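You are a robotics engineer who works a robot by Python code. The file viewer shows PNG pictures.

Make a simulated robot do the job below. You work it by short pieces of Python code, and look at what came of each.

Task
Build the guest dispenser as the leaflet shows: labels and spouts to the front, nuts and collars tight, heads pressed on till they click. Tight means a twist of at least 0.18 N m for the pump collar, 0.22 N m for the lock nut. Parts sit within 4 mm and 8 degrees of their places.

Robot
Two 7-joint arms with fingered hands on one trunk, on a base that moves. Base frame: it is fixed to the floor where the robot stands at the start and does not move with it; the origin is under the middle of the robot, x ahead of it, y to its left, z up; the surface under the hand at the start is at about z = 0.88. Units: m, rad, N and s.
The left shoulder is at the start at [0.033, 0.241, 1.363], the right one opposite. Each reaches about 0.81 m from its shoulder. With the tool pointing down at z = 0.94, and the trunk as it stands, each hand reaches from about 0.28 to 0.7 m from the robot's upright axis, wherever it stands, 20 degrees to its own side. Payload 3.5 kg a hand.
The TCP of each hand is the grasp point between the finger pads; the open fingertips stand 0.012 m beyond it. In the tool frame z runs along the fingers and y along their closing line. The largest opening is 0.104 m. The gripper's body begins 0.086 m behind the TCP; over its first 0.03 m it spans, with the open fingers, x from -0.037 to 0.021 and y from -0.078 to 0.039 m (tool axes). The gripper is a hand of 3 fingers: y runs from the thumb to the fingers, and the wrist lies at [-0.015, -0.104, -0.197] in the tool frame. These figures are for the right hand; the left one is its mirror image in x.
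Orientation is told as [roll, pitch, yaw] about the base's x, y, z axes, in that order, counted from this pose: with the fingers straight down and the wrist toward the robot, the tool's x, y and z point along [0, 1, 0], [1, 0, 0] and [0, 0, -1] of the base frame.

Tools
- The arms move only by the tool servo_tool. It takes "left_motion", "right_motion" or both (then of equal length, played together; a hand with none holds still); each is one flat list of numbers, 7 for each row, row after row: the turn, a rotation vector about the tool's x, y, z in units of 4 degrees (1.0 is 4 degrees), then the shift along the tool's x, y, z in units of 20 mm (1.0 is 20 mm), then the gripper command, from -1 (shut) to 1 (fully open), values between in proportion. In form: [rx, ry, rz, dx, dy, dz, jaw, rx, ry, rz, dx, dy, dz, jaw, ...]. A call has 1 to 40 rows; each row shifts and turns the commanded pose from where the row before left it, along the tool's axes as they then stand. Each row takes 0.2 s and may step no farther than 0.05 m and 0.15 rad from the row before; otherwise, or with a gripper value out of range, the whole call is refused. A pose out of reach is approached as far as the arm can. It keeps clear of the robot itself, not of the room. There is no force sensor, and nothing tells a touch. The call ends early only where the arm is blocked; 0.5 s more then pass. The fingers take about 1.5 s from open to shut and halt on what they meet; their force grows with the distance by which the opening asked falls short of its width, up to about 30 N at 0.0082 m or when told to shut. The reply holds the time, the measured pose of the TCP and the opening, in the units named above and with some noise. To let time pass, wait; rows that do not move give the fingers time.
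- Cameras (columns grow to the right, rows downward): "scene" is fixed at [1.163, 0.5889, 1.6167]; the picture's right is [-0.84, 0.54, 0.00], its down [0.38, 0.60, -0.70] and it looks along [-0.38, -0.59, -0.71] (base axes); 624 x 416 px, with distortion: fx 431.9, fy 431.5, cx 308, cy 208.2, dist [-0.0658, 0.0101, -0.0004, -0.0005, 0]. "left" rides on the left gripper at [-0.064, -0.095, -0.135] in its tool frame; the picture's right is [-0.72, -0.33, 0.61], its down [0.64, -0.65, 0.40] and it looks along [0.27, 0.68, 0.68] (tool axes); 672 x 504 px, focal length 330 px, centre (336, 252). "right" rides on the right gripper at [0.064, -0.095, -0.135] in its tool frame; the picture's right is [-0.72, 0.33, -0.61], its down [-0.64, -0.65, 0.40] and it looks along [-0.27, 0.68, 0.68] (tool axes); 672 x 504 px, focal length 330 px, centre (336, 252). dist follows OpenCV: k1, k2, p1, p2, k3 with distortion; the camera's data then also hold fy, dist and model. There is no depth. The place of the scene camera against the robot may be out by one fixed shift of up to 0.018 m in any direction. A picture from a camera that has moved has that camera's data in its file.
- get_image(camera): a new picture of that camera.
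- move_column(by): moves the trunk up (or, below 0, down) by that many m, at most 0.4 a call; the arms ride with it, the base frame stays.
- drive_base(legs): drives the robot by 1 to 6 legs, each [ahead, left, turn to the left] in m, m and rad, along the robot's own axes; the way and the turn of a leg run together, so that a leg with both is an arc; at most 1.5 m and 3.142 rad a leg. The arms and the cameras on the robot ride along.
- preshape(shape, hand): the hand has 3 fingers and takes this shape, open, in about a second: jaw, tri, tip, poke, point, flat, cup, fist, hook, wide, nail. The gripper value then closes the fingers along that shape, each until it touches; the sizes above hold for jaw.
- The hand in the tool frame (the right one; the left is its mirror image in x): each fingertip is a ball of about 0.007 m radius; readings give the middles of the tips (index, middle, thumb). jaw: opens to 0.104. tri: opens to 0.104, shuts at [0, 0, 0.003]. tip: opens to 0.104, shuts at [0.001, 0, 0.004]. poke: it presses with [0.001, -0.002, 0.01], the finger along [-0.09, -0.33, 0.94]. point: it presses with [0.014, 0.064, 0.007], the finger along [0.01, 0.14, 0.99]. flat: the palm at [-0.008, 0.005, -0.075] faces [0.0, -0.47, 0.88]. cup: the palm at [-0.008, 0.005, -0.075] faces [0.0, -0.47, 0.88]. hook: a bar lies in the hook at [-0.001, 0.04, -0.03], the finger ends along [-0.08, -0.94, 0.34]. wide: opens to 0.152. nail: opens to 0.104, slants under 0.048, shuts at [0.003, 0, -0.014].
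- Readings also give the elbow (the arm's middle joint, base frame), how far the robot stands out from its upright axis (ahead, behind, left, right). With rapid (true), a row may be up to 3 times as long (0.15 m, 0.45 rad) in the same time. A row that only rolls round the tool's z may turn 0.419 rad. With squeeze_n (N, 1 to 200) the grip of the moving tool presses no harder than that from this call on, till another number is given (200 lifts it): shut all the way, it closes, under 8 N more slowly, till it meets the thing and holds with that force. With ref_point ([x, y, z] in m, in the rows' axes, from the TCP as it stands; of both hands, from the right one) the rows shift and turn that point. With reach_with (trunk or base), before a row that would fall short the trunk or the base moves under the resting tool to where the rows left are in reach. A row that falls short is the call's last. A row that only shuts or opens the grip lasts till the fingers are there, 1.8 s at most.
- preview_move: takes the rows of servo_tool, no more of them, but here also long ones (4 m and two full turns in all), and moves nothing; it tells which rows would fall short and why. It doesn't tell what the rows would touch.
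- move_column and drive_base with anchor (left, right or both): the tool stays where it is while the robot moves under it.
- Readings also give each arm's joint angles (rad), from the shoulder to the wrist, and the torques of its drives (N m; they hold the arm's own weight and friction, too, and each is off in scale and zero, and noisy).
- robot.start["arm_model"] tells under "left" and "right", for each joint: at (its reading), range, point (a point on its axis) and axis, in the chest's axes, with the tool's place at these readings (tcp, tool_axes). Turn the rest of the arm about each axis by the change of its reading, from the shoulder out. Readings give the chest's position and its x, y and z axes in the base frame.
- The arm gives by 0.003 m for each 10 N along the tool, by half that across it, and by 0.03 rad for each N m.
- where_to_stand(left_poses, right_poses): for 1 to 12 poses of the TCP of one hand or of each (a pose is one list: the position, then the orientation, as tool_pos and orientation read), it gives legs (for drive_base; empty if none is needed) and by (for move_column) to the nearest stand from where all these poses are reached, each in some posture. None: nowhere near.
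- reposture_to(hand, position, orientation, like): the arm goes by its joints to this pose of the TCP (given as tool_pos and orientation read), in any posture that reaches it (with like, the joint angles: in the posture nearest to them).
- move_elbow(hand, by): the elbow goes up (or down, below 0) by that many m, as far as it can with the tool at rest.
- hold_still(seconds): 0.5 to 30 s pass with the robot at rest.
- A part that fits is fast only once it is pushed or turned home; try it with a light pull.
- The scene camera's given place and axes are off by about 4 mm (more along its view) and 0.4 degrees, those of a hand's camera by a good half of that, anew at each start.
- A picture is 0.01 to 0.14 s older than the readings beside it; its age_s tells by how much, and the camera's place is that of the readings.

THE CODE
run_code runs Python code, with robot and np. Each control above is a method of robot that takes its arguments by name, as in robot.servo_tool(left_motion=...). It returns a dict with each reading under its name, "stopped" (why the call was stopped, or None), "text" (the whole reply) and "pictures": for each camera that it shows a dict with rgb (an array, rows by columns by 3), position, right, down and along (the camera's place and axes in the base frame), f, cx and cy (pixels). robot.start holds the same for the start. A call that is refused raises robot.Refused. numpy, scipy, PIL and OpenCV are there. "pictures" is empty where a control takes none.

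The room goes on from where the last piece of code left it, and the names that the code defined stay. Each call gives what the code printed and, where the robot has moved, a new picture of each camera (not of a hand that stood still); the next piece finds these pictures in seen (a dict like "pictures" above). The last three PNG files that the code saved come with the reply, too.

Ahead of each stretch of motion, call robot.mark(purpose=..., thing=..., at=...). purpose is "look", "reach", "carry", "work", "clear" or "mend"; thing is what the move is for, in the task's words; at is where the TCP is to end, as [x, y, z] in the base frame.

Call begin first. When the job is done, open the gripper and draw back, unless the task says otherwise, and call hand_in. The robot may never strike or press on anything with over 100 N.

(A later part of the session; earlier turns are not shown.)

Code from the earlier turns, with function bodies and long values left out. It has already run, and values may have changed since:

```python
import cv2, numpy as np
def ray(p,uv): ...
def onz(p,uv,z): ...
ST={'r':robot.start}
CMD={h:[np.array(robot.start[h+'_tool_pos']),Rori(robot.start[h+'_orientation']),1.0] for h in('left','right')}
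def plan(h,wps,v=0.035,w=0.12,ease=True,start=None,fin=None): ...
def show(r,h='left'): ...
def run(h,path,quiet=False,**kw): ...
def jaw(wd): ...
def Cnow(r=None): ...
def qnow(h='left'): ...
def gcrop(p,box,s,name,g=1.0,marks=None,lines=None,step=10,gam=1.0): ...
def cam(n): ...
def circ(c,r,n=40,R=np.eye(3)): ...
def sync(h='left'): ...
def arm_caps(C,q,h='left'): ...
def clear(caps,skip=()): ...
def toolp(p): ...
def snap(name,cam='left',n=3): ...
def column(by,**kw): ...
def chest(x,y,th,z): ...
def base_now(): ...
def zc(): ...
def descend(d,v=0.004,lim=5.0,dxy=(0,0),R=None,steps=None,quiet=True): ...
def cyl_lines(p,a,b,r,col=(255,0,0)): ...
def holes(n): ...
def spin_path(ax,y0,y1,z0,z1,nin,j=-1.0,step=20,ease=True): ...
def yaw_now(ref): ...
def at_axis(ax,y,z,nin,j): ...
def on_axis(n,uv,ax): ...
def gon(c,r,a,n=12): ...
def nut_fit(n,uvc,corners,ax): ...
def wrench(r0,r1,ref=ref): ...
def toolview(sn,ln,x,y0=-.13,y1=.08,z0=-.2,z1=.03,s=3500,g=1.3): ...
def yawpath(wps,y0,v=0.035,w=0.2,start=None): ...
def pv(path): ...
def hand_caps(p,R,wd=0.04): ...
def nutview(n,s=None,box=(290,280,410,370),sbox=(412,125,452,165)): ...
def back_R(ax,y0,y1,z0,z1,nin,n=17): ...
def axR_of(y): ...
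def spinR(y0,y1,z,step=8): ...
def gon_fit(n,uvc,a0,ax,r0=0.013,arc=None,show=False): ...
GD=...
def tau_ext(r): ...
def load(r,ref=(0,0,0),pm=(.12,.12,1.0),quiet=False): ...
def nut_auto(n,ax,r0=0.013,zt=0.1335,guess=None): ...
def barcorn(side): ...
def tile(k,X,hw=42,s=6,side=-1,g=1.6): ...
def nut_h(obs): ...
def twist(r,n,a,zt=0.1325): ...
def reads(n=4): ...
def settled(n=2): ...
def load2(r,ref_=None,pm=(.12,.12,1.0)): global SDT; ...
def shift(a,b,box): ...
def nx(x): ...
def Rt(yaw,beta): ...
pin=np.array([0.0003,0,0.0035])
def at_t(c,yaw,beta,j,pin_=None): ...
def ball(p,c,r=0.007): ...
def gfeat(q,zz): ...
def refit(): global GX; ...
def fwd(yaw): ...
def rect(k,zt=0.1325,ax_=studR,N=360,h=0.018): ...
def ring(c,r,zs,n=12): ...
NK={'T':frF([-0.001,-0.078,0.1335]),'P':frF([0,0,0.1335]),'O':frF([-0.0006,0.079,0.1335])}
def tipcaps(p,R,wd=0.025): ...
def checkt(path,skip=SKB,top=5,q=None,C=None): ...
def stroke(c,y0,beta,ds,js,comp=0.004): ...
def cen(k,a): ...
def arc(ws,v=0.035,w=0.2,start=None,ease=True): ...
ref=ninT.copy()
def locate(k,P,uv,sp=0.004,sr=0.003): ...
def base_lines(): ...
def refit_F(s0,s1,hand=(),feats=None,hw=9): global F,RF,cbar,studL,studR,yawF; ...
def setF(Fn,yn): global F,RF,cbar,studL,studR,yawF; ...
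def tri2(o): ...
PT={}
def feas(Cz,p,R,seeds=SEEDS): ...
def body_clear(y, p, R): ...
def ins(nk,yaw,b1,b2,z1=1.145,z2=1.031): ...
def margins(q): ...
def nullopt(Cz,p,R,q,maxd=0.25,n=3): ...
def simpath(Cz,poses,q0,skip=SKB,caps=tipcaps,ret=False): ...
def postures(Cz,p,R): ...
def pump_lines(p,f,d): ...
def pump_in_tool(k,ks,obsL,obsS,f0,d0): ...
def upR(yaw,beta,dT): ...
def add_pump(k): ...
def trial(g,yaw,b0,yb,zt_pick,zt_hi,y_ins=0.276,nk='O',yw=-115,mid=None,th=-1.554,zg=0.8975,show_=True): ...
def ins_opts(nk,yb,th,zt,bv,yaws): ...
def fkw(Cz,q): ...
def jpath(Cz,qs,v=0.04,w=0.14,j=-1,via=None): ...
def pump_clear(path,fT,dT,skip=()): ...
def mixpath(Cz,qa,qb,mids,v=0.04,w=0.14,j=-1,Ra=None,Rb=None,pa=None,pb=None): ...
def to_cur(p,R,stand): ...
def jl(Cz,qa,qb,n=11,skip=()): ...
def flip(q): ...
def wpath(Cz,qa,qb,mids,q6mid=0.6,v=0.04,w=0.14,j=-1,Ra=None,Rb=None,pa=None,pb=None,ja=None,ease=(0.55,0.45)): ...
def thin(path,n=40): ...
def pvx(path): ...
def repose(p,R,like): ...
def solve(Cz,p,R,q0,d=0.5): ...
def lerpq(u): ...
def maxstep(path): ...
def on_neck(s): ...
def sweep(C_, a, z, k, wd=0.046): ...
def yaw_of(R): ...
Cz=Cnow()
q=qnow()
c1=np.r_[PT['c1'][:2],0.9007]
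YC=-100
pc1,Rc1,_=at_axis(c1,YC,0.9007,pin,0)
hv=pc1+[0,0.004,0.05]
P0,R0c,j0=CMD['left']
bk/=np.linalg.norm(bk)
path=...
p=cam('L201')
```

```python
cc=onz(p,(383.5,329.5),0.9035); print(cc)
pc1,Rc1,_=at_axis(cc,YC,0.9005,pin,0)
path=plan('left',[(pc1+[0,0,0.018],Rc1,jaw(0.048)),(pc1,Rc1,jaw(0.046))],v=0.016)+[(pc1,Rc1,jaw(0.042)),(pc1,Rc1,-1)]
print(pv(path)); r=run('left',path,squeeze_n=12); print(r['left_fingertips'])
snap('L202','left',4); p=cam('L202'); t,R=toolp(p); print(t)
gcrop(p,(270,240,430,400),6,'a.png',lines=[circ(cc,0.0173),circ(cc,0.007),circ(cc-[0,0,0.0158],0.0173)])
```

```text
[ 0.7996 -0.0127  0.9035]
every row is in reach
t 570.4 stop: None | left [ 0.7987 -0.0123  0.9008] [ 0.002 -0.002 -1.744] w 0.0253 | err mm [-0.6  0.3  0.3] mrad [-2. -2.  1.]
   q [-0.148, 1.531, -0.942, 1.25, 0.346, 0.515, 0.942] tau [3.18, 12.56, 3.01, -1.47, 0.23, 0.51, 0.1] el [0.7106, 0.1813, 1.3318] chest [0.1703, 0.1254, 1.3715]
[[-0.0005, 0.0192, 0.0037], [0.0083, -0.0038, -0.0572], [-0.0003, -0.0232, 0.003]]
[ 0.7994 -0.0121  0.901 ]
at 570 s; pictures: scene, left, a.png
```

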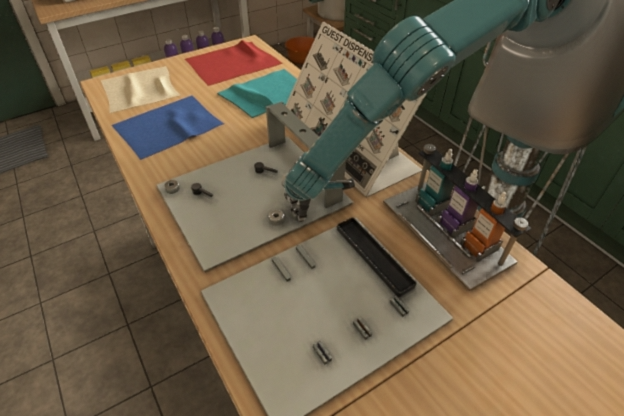

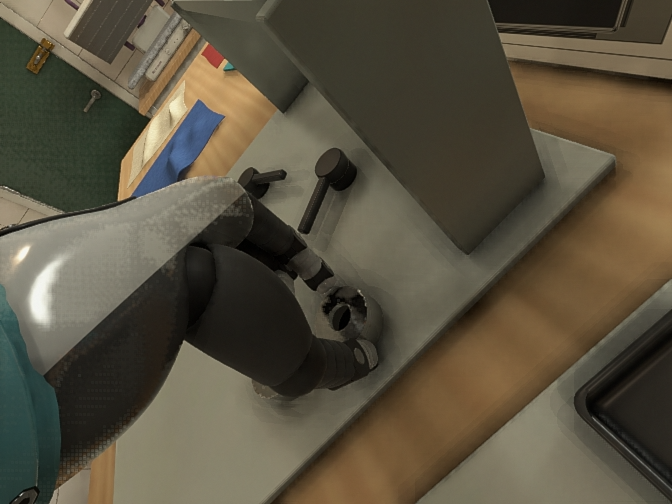

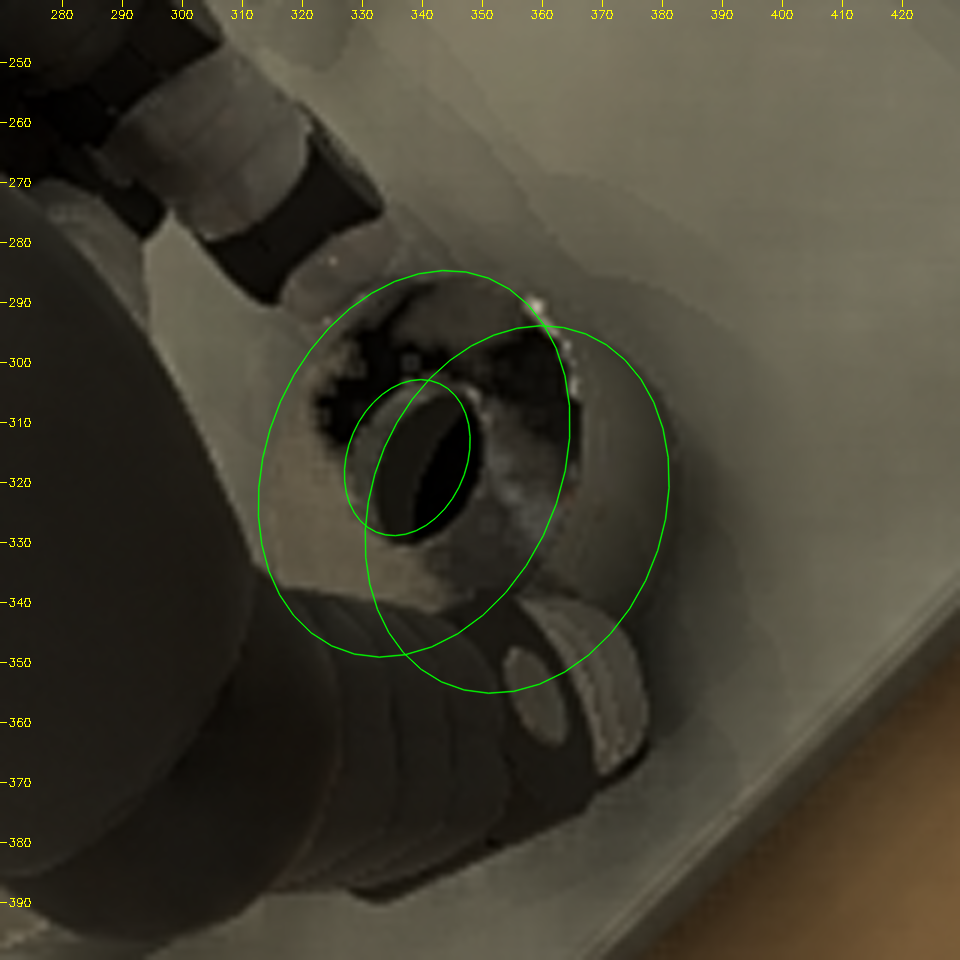

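```python
robot.mark(purpose='carry',thing='first collar to the purple pump',at=[0.506,0.218,1.072])
r=column(1.56-zc()); sync(); print(r['left_fingertips'])
snap('L203','left',4); snap('S102','scene',4); p=cam('L203'); ps=cam('S102'); t,R=toolp(p); print(t)
gcrop(p,(270,240,430,400),6,'a.png',step=5)
gcrop(cam('S101'),(430,135,520,225),10,'b.png',step=5,marks=[NK[k]+[0,0,0.031] for k in 'TPO'])
gcrop(cam('L200'),(290,185,490,504),3.2,'c.png',marks=[NK[k]+[0,0,z_] for k in 'TPO' for z_ in(0.002,0.021,0.031)])
```

```text
t 573.3 stop: None | left [ 0.8014 -0.0122  1.0874] [ 0.002 -0.002 -1.744] w 0.0253 | err mm [ 2.1  0.4 -1.6] mrad [-2. -2.  1.]
   q [-0.145, 1.497, -0.918, 1.218, 0.225, 0.508, 1.04] tau [2.38, 13.44, 3.17, -1.19, 0.39, 0.41, 0.04] el [0.7064, 0.1904, 1.5139] chest [0.1694, 0.1374, 1.56]
   chest axes [[0.1547, -0.988, -0.0023], [0.988, 0.1547, 0.0], [0.0004, -0.0023, 1.0]] right [-0.1137, -0.3718, 1.3916]
[[-0.0005, 0.0192, 0.0037], [0.009, -0.0029, -0.0575], [-0.0003, -0.0232, 0.003]]
[ 0.801  -0.012   1.0881]
at 573 s; pictures: scene, right, left, a.png, b.png, c.png
```

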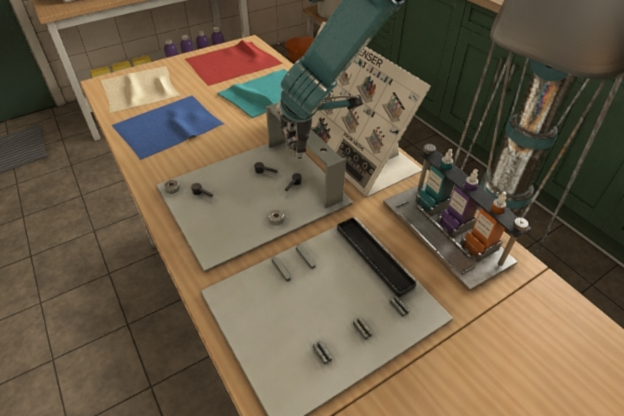

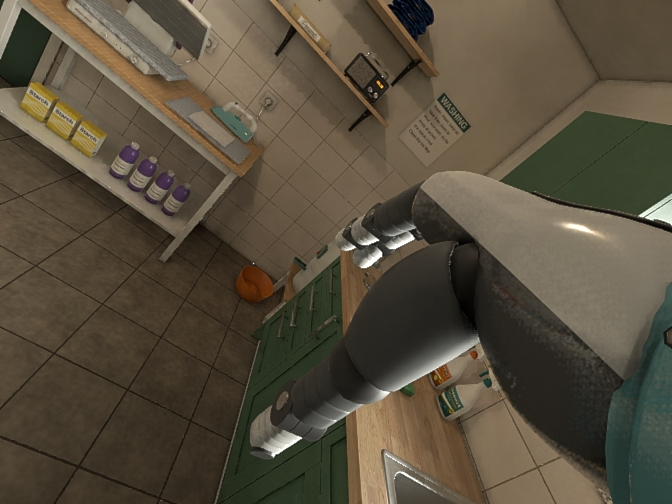

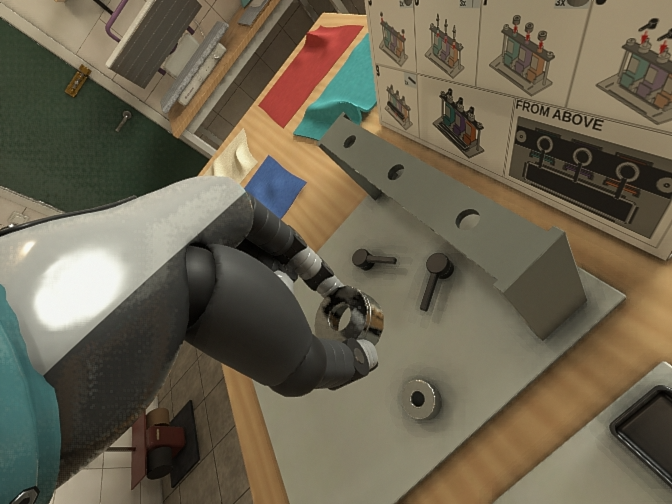

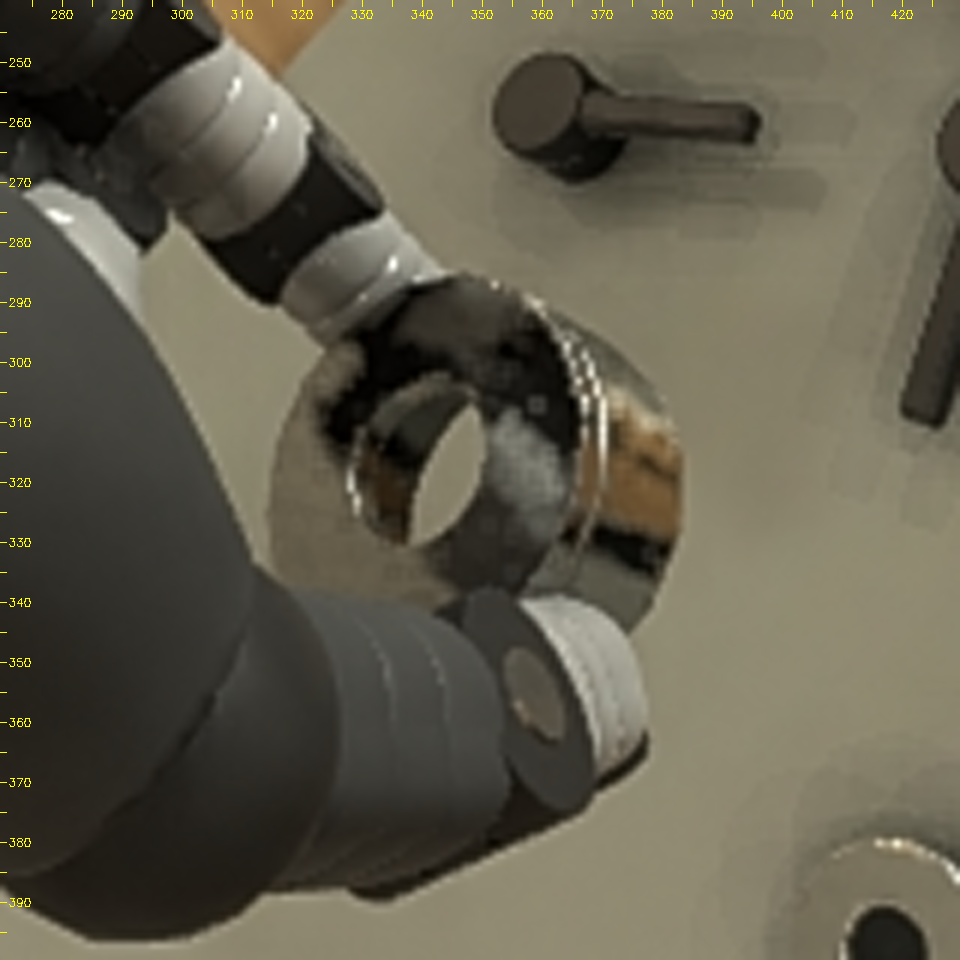

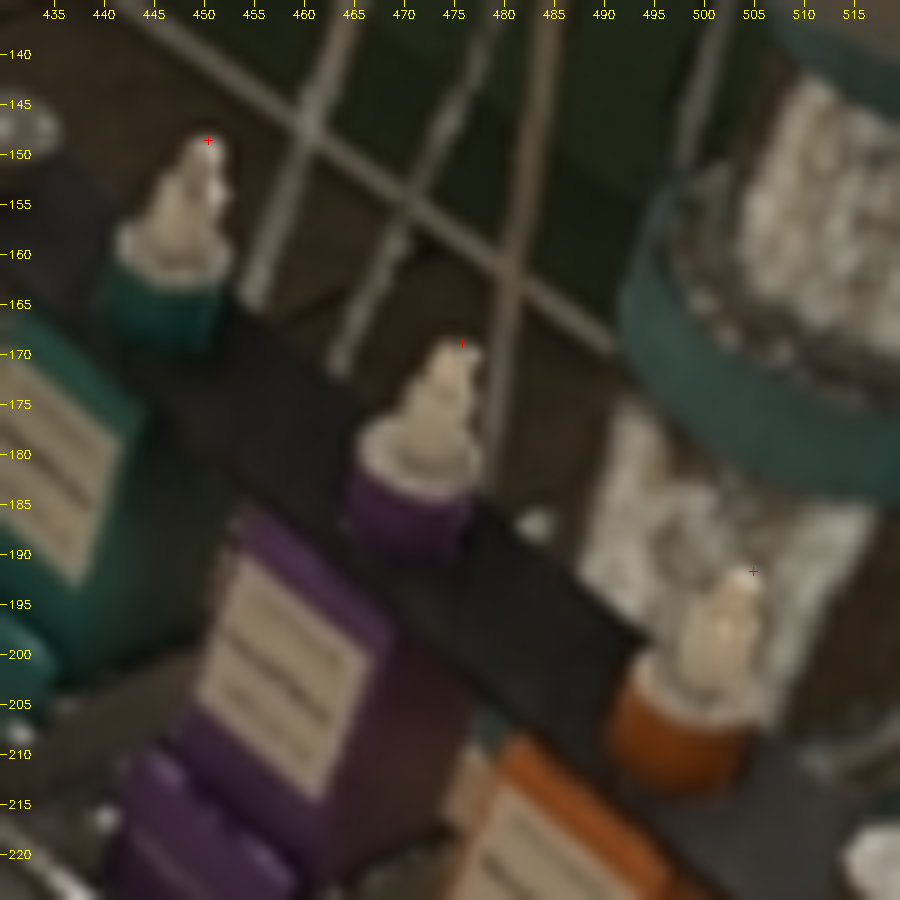

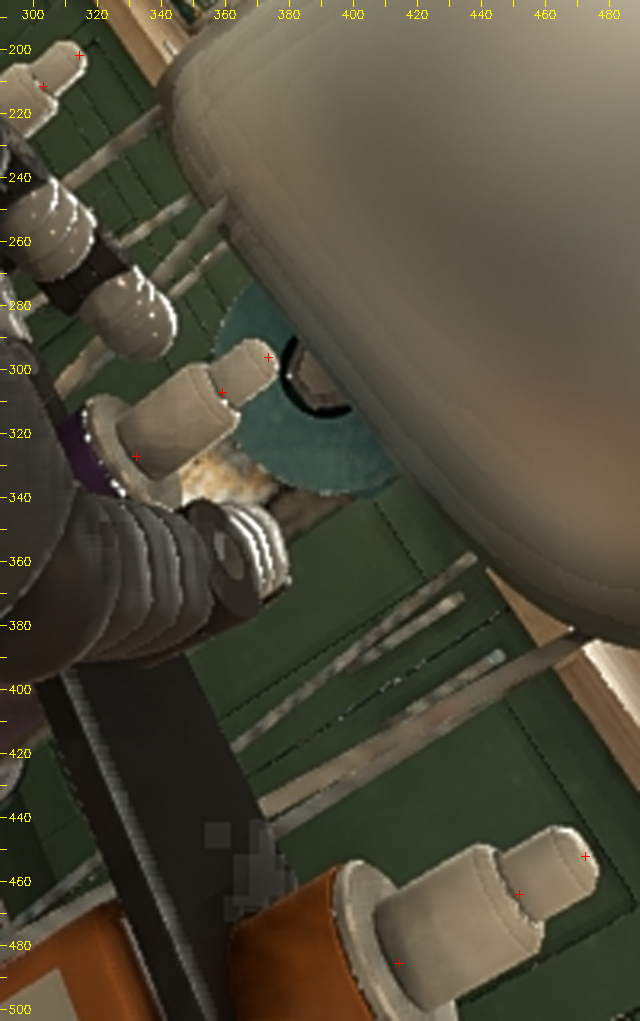

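```python
def in_tool(p,uv,zt):
    t,R=toolp(p); o=R.T@(p['position']-t); v=R.T@ray(p,uv); return o+v*(zt-o[2])/v[2]
cT=in_tool(p,(340,316.5),-0.0025); print(cT)
gcrop(p,(300,270,400,360),9,'a.png',step=5,lines=[circ(t+R@cT,0.0168,R=R),circ(t+R@cT,0.007,R=R),circ(t+R@(cT+[0,0,0.008]),0.007,R=R),circ(t+R@(cT+[0,0,0.0158]),0.017,R=R)])
Cz=Cnow(); q=qnow(); aP=NK['P'].copy()
for Y0 in(0,10):
    hv,Rv,_=at_axis(aP,Y0,1.073,cT,-1)
    path=yawpath([((0.66,0.12,1.10),-55,-1),(hv+[0.012,-0.008,0.008],Y0-4,-1),(hv,Y0,-1)],YC,v=0.035,w=0.125)
    print(len(path),maxstep(path),simpath(Cz,path,q))
    sp=spin_path(aP,Y0,Y0-330,1.036,1.034,cT,step=15)
    print(pvx(path+[at_axis(aP,Y0,1.036,cT,-1)]+sp))
```

```text
[-0.001  -0.0012 -0.0025]
15 (np.float64(0.033539881628061645), np.float64(0.12466637514245235)) ((0.09, 4, 11), 'step 0.57', (0.027, 'idx2', 'pP', 14), array([-0.85,  0.96, -0.88,  2.26,  2.62,  1.7 , -0.37]))
every row is in reach
17 (np.float64(0.03337707603845871), np.float64(0.11999138607461035)) ((0.08, 4, 12), 'step 0.56', (0.027, 'idx2', 'pP', 16), array([-0.95,  0.86, -0.69,  2.28,  2.69,  1.71, -0.38]))
every row is in reach
at 573 s; pictures: scene, a.png
```

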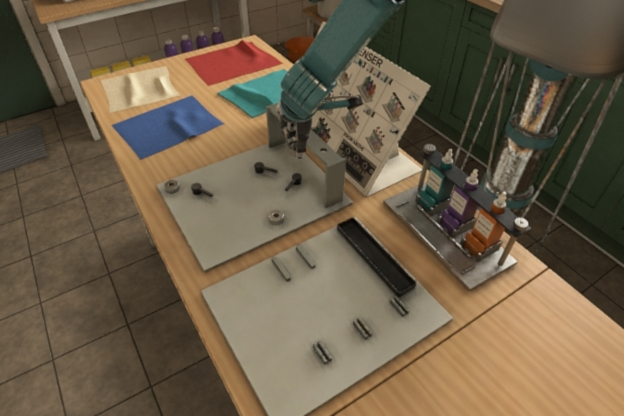

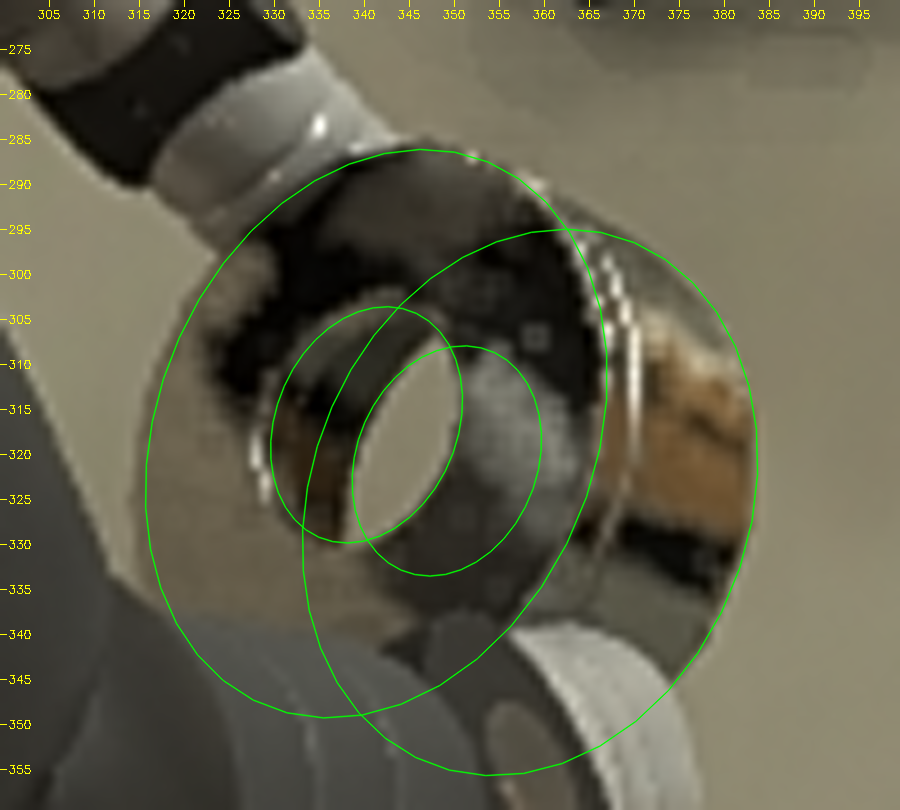

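```python
cT=np.array([-0.001,-0.0013,-0.003]); Y0=0
hv,Rv,_=at_axis(aP,Y0,1.073,cT,-1)
path=yawpath([((0.66,0.12,1.10),-55,-1),(hv+[0.012,-0.008,0.008],Y0-4,-1),(hv,Y0,-1)],YC,v=0.035,w=0.125)
r=run('left',path,squeeze_n=12); print(r['left_fingertips'])
snap('L204','left',4); snap('S103','scene',4); p=cam('L204'); ps=cam('S103'); t,R=toolp(p); print(t,t+R@cT-aP)
def stem_lines(p,a): return cyl_lines(p,np.r_[a[:2],1.0252],np.r_[a[:2],1.044],.006)+cyl_lines(p,np.r_[a[:2],1.044],np.r_[a[:2],1.054],.0039)+[circ(np.r_[a[:2],1.0252],0.012),circ(np.r_[a[:2],1.0077],0.012)]
def collar_lines(p,cT):
    t,R=toolp(p); return [(circ(t+R@(cT+[0,0,dz]),rr,R=R),(0,255,255)) for dz,rr in((0,0.0168),(0,0.007),(0.0158,0.017))]
gcrop(p,(290,250,470,410),6,'a.png',lines=stem_lines(p,aP)+collar_lines(p,cT))
gcrop(ps,(440,130,520,210),10,'b.png',step=5,marks=[t+R@cT,aP+[0,0,0.031]])
```

```text
t 576.9 stop: None | left [0.5053 0.2192 1.0768] [-0.001 -0.002 -0.002] w 0.025 | err mm [-2.2  0.2  3.8] mrad [-1. -2. -2.]
   q [-0.471, 1.065, -1.342, 2.267, 2.751, 1.817, -0.148] tau [-2.7, 5.03, -1.19, 3.06, -0.18, 0.81, 0.05] el [0.6454, 0.2657, 1.406] chest [0.1694, 0.1377, 1.5601]
[[-0.0005, 0.0192, 0.0037], [0.009, -0.0029, -0.0575], [-0.0003, -0.0232, 0.003]]
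[0.5062 0.2197 1.0766] [-0.0013  0.0007  0.0564]
at 577 s; pictures: scene, left, a.png, b.png
```

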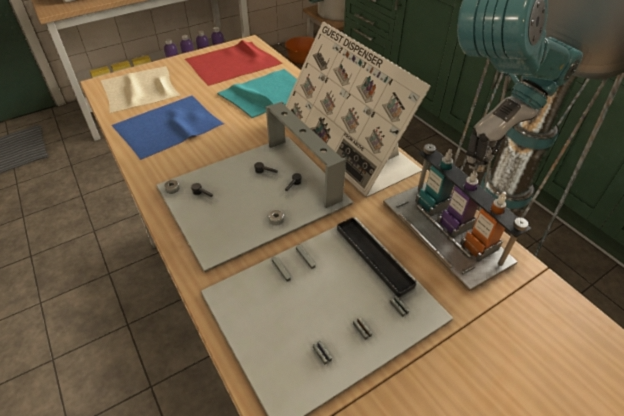

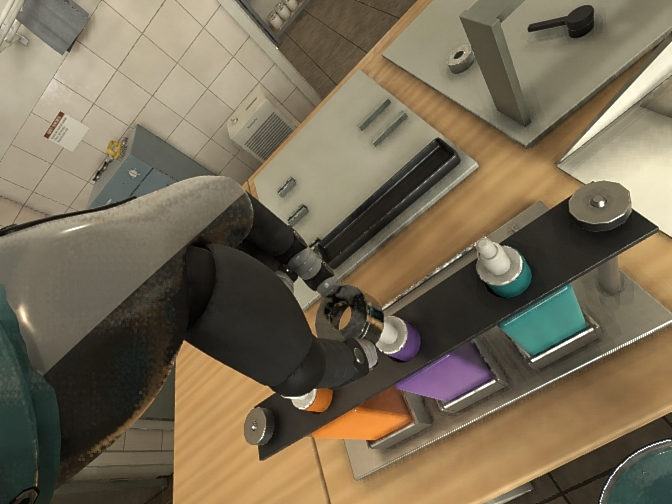

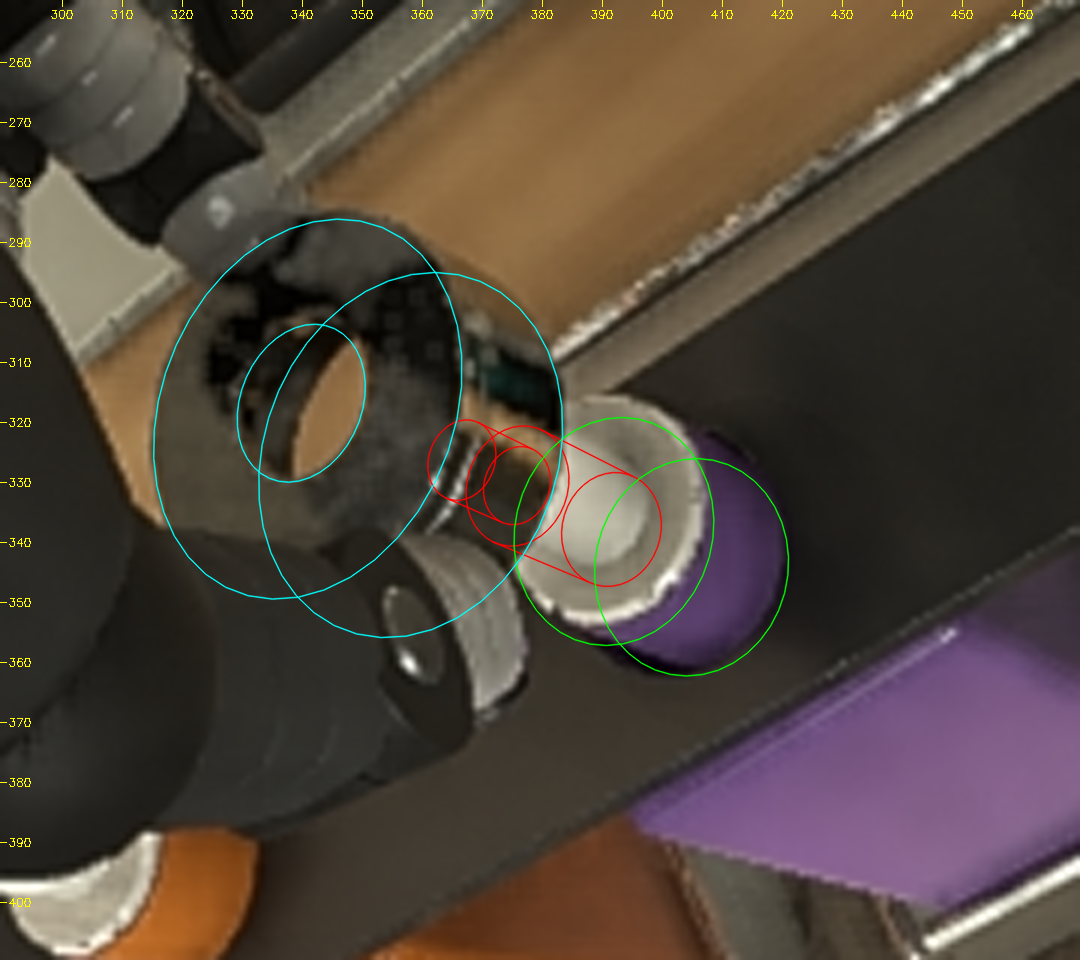

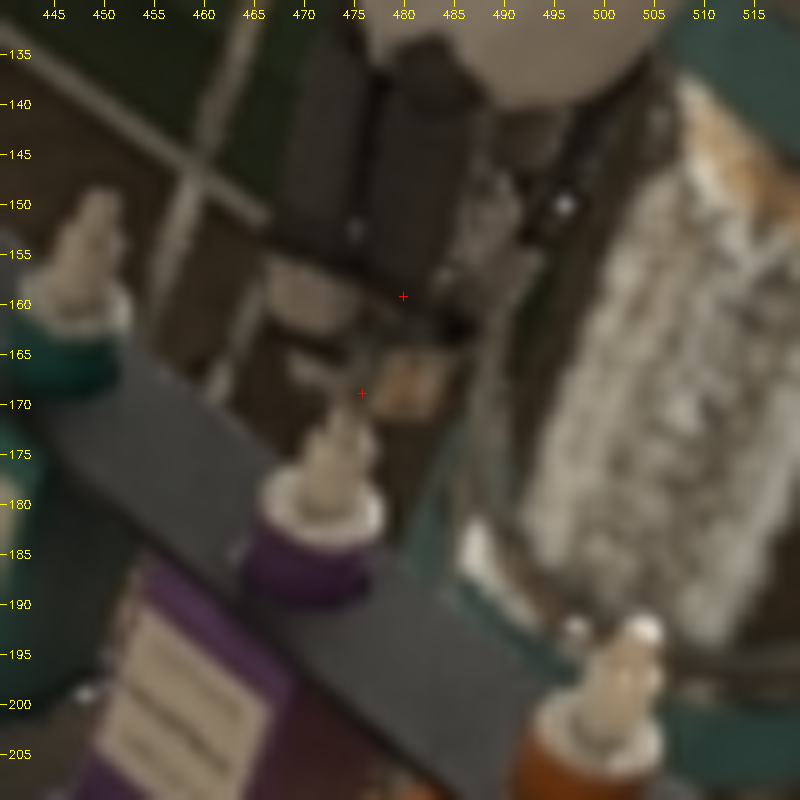

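```python
print(onz(p,(390,334.6),1.0252),onz(p,(390,334.6),1.0245),aP)
gcrop(p,(460,170,650,310),5.5,'a.png',lines=stem_lines(p,NK['T'])+[circ(np.array([0.4985,0.0835,1.0217]),0.013)])
gcrop(p,(230,370,350,460),7,'b.png',lines=stem_lines(p,NK['O'])+[circ(np.array([0.5172,0.3528,1.0217]),0.013)])
```

```text
[0.5084 0.2178 1.0252] [0.5088 0.218  1.0245] [0.5062 0.218  1.0232]
at 577 s; pictures: a.png, b.png
```

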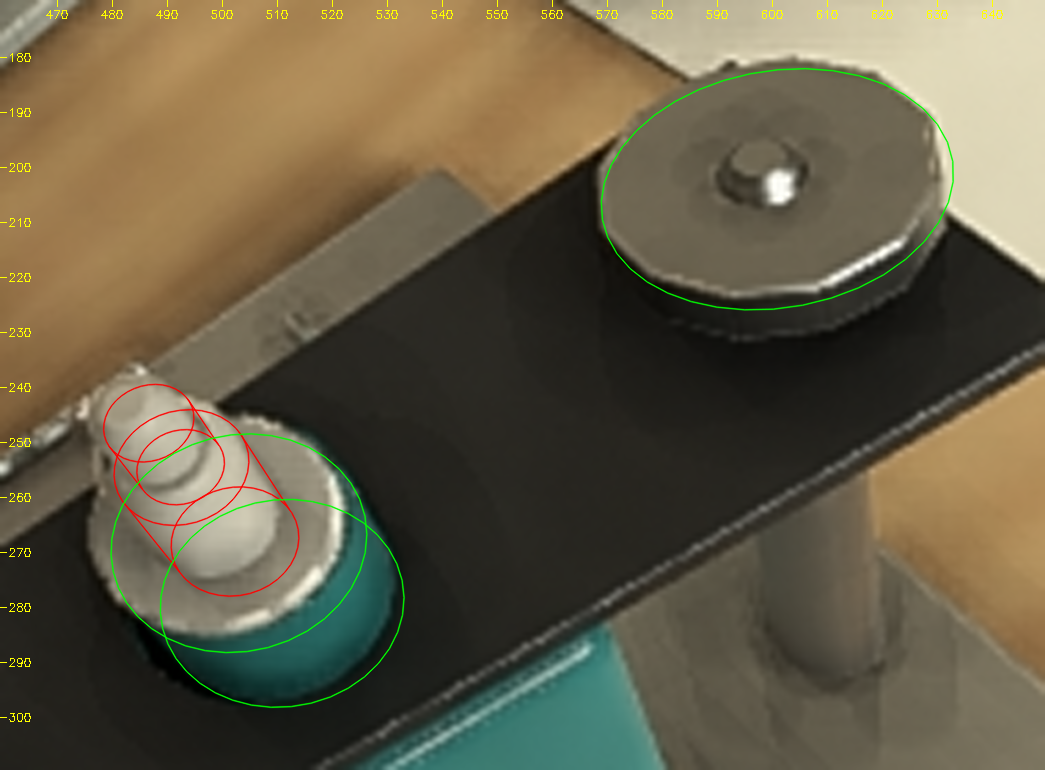

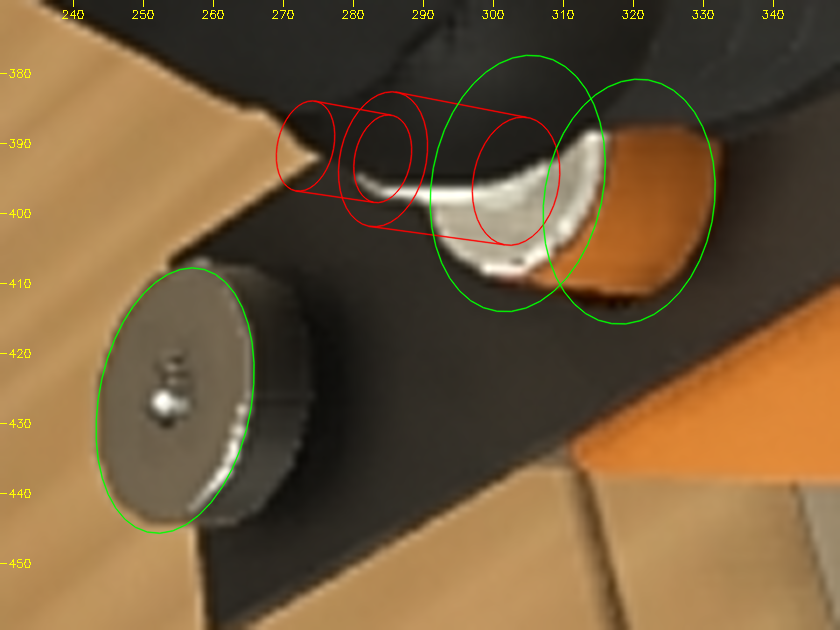

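```python
NK={'T':np.array([0.5014,0.1404,1.024]),'P':np.array([0.5076,0.2178,1.024]),'O':np.array([0.5127,0.297,1.024])}; aP=NK['P'].copy()
def stem_lines(p,a): return cyl_lines(p,np.r_[a[:2],1.026],np.r_[a[:2],1.045],.006)+cyl_lines(p,np.r_[a[:2],1.045],np.r_[a[:2],1.055],.0039)+[circ(np.r_[a[:2],1.026],0.012),circ(np.r_[a[:2],1.0077],0.012)]
off=np.array([0.001,-0.0005,0])
robot.mark(purpose='carry',thing='first collar over the purple pump',at=[0.509,0.219,1.04])
r=run('left',[at_axis(aP+off,Y0,z_,cT,-1) for z_ in(1.07,1.063,1.056,1.052)],squeeze_n=12); print(r['left_fingertips'])
snap('L205','left',4); p=cam('L205'); t,R=toolp(p); print(t,t+R@cT-aP)
gcrop(p,(300,270,420,370),8,'a.png',step=5,lines=stem_lines(p,aP)[4:8]+collar_lines(p,cT)[:2])
```

```text
t 578.0 stop: None | left [0.5084 0.2193 1.054 ] [-0.001 -0.002 -0.004] w 0.025 | err mm [-1.5  1.   2. ] mrad [-1. -2. -4.]
   q [-0.515, 1.028, -1.26, 2.187, 2.745, 1.749, -0.18] tau [-2.82, 4.77, -0.97, 2.93, -0.11, 0.68, 0.06] el [0.6387, 0.2734, 1.3989] chest [0.1696, 0.1375, 1.5602]
[[-0.0005, 0.0192, 0.0037], [0.009, -0.0029, -0.0575], [-0.0003, -0.0232, 0.003]]
[0.5086 0.2192 1.0537] [-0.0003  0.0004  0.0327]
at 578 s; pictures: scene, left, a.png
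```

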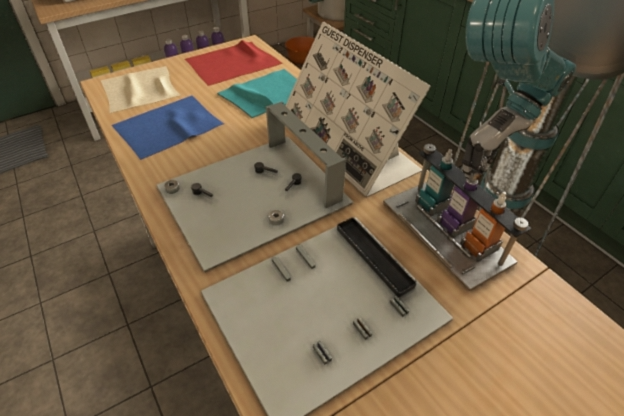

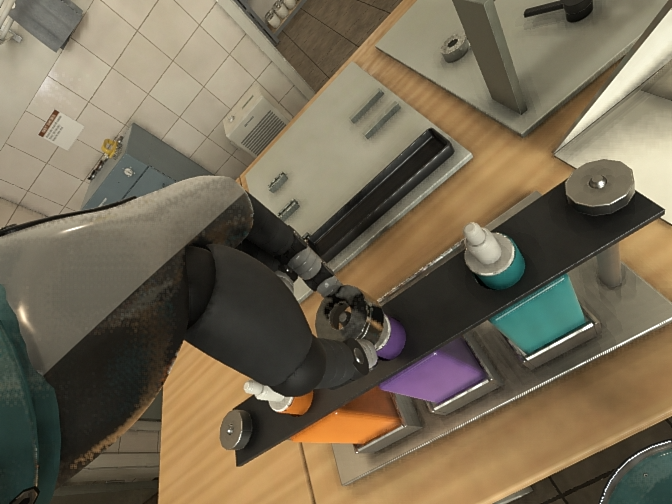

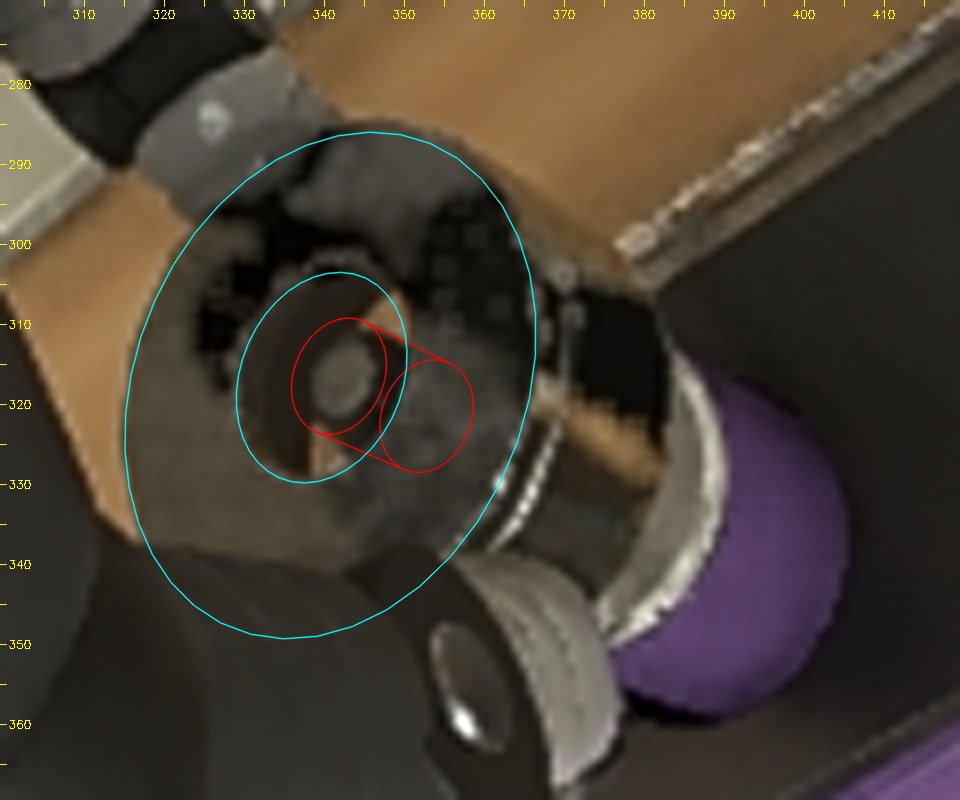

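```python
ok=descend(0,steps=[0.013,0.003,0.002,0.002],v=0.005,lim=4.0)
r=ST['r']; show(r); print(r['left_fingertips'])
snap('L206','left',4); p=cam('L206'); t,R=toolp(p); print(t,t+R@cT-aP)
gcrop(p,(290,270,410,370),8,'a.png',step=5,lines=stem_lines(p,aP)[4:]+collar_lines(p,cT))
```

```text
  down 13.0 mm: force [-0.1  0.   0.9] give mm [-0.9 -0.6 -0.3] w 0.025
  down 16.0 mm: force [-0.1  0.1  0.5] give mm [ 0.3 -1.9  0.3] w 0.025
  down 18.0 mm: force [-0.  -0.   1.9] give mm [-0.2 -1.6  0.2] w 0.025
  down 20.0 mm: force [0.2 0.2 6.2] give mm [ 0.7 -0.7  0.8] w 0.0254
t 580.5 stop: None | left [0.5091 0.2186 1.0348] [-0.001 -0.004 -0.004] w 0.0254 | err mm [-0.8  0.3  2.8] mrad [-1. -4. -4.]
   q [-0.499, 0.99, -1.251, 2.11, 2.752, 1.709, -0.185] tau [-2.8, 3.98, -0.87, 2.11, 0.03, -0.01, 0.05] el [0.6331, 0.2744, 1.3897] chest [0.1692, 0.1373, 1.5603]
[[0.0004, 0.0179, 0.0035], [0.009, -0.0029, -0.0575], [-0.0003, -0.0232, 0.003]]
[0.5087 0.2185 1.0354] [-0.0002 -0.0002  0.0144]
at 580 s; pictures: scene, left, a.png
```

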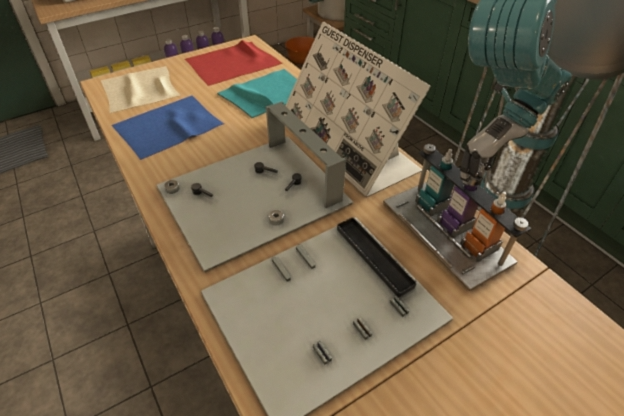

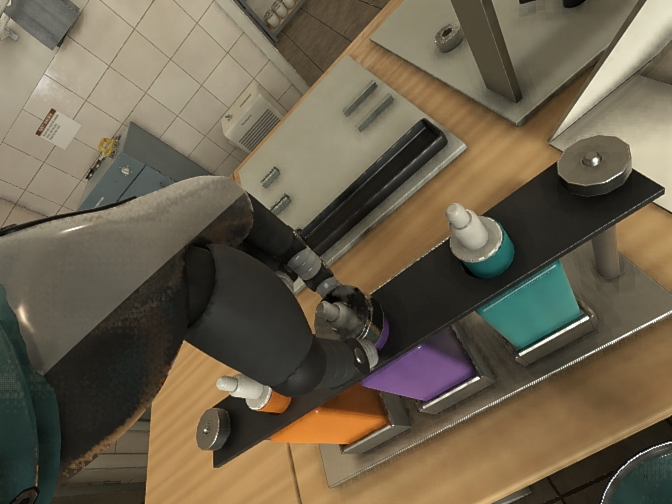

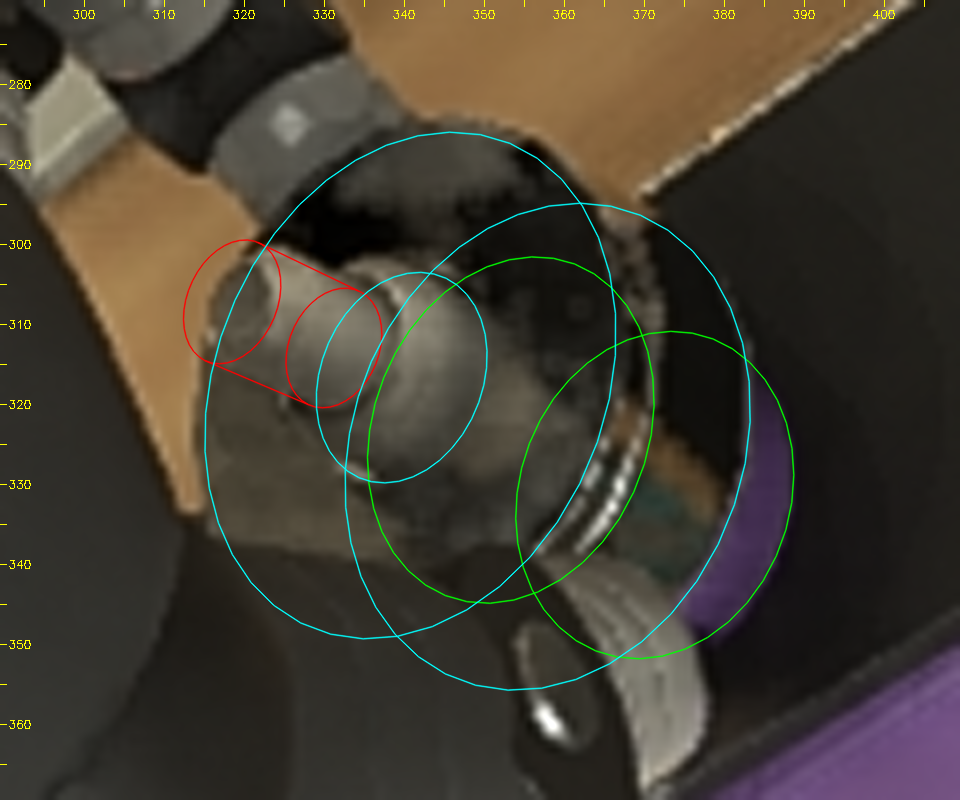

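```python
def turn(a,y0,y1,z0,z1,nin,j=-1,step=15,o0=None,sq=12,tail=()):
    path=spin_path(a,y0,y1,z0,z1,nin,j=j,step=step)
    if o0 is not None: path=[(p_+np.array(o0)*max(0,1-(i+1)/4),R_,j_) for i,(p_,R_,j_) in enumerate(path)]
    path=path+list(tail)
    tx=pv(path); assert 'every row' in tx,tx
    r=run('left',path,rapid=True,squeeze_n=sq); print('   tips',r['left_fingertips']); return r
def cshot(n,a,file='a.png',ztop=None):
    snap(n,'left',4); p=cam(n); t,R=toolp(p); print('   tcp',t,'axis in tool',np.round(R.T@(np.r_[a[:2],t[2]]-t)*1e3,1))
    L=stem_lines(p,a)[4:8]+([(circ(np.r_[a[:2],ztop],rr),(0,255,255)) for rr in(0.0168,0.007)] if ztop else [])
    gcrop(p,(290,270,410,370),8,file,step=5,lines=L); return p
robot.mark(purpose='work',thing='screw the collar on to the purple bottle',at=[float(aP[0]),float(aP[1]),1.032])
z0=CMD['left'][0][2]; print(z0)
r=turn(aP,0,-150,z0+0.001,1.034,cT,o0=off)
load(r,ref)
p=cshot('L207',aP,ztop=1.038)
```

```text
1.0320000000000003
t 583.0 stop: None | left [0.505  0.2174 1.0355] [ 0.001  0.003 -2.618] w 0.0253 | err mm [-2.   1.1  1.5] mrad [ 1. -3. -0.]
   q [-0.161, 1.442, -1.623, 1.864, 1.079, 0.452, -0.86] tau [-1.12, 9.44, -1.43, 1.4, -0.21, 0.39, 0.12] el [0.7007, 0.2125, 1.4972] chest [0.1695, 0.1374, 1.5602]
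   tips [[0.0004, 0.0179, 0.0035], [0.009, -0.0029, -0.0575], [-0.0003, -0.0232, 0.003]]
  load F [0.4 0.6 0.6] M [0.01 0.04 0.  ] chi2 3.1 sdMz 0.07
   tcp [0.5059 0.2166 1.0364] axis in tool [-0.2 -2.1  0. ]
at 583 s; pictures: scene, left, a.png
```

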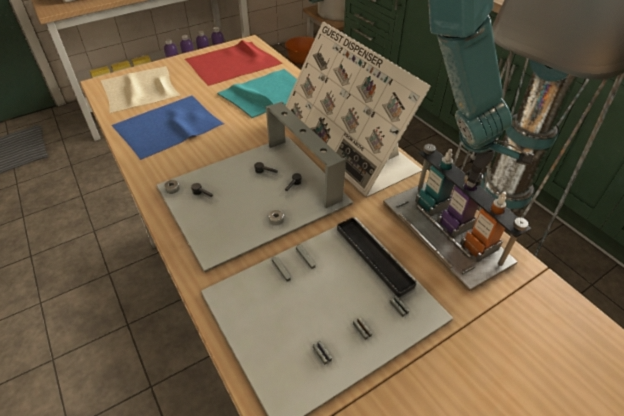

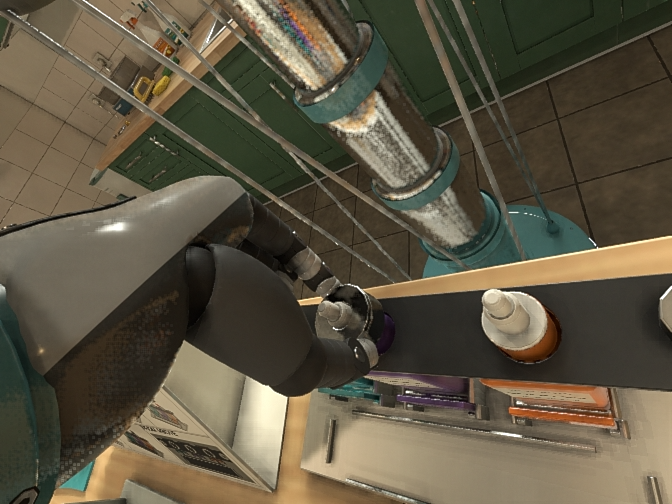

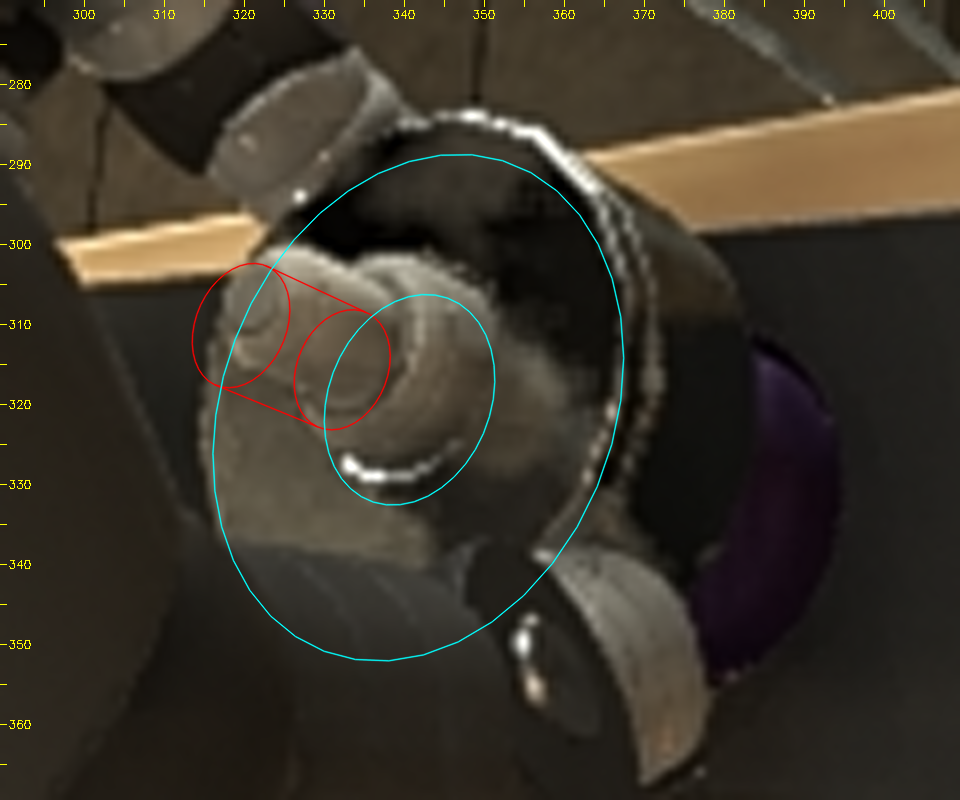

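```python
def turn2(a,keys,nin,j=-1,step=15,sq=12,tail=(),head=(),offs=None):
    """keys: (yaw,z) pairs; yaw runs smoothly from the first to the last"""
    y0,y1=keys[0][0],keys[-1][0]; n=max(1,int(np.ceil(abs(y1-y0)/step))); d=np.ones(n+1); d[0]=d[-1]=0.5; ys=y0+(y1-y0)*np.cumsum(d)/d.sum()
    K=np.array(sorted(keys)); path=[at_axis(np.array(a)+(offs(y) if offs else 0),y,float(np.interp(y,K[:,0],K[:,1])),nin,j) for y in ys]
    path=list(head)+path+list(tail); tx=pv(path); assert 'every row' in tx,tx
    r=run('left',path,rapid=True,squeeze_n=sq); print('   tips',r['left_fingertips']); return r
r=turn2(aP,[(-150,1.034),(-175,1.0318),(-320,1.0305)],cT)
load(r,ref)
p=cshot('L208',aP,ztop=1.038)
```

```text
t 586.4 stop: None | left [0.5062 0.2199 1.0329] [0.002 0.002 0.694] w 0.0252 | err mm [-1.8  0.5  2.4] mrad [ 0.  3. -4.]
   q [0.552, 0.913, -2.265, 2.138, -2.662, 1.529, 0.826] tau [2.73, 4.02, -0.13, 3.76, 0.1, 0.67, 0.07] el [0.6453, 0.1018, 1.3744] chest [0.1696, 0.1376, 1.5604]
   tips [[0.0004, 0.0179, 0.0035], [0.009, -0.0029, -0.0575], [-0.0003, -0.0218, 0.0028]]
  load F [-0.9 -1.4  2. ] M [-0.03 -0.   -0.07] chi2 1.8 sdMz 0.07
   tcp [0.5058 0.2198 1.0328] axis in tool [-2.7  0.1 -0. ]
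at 586 s; pictures: scene, left, a.png
```

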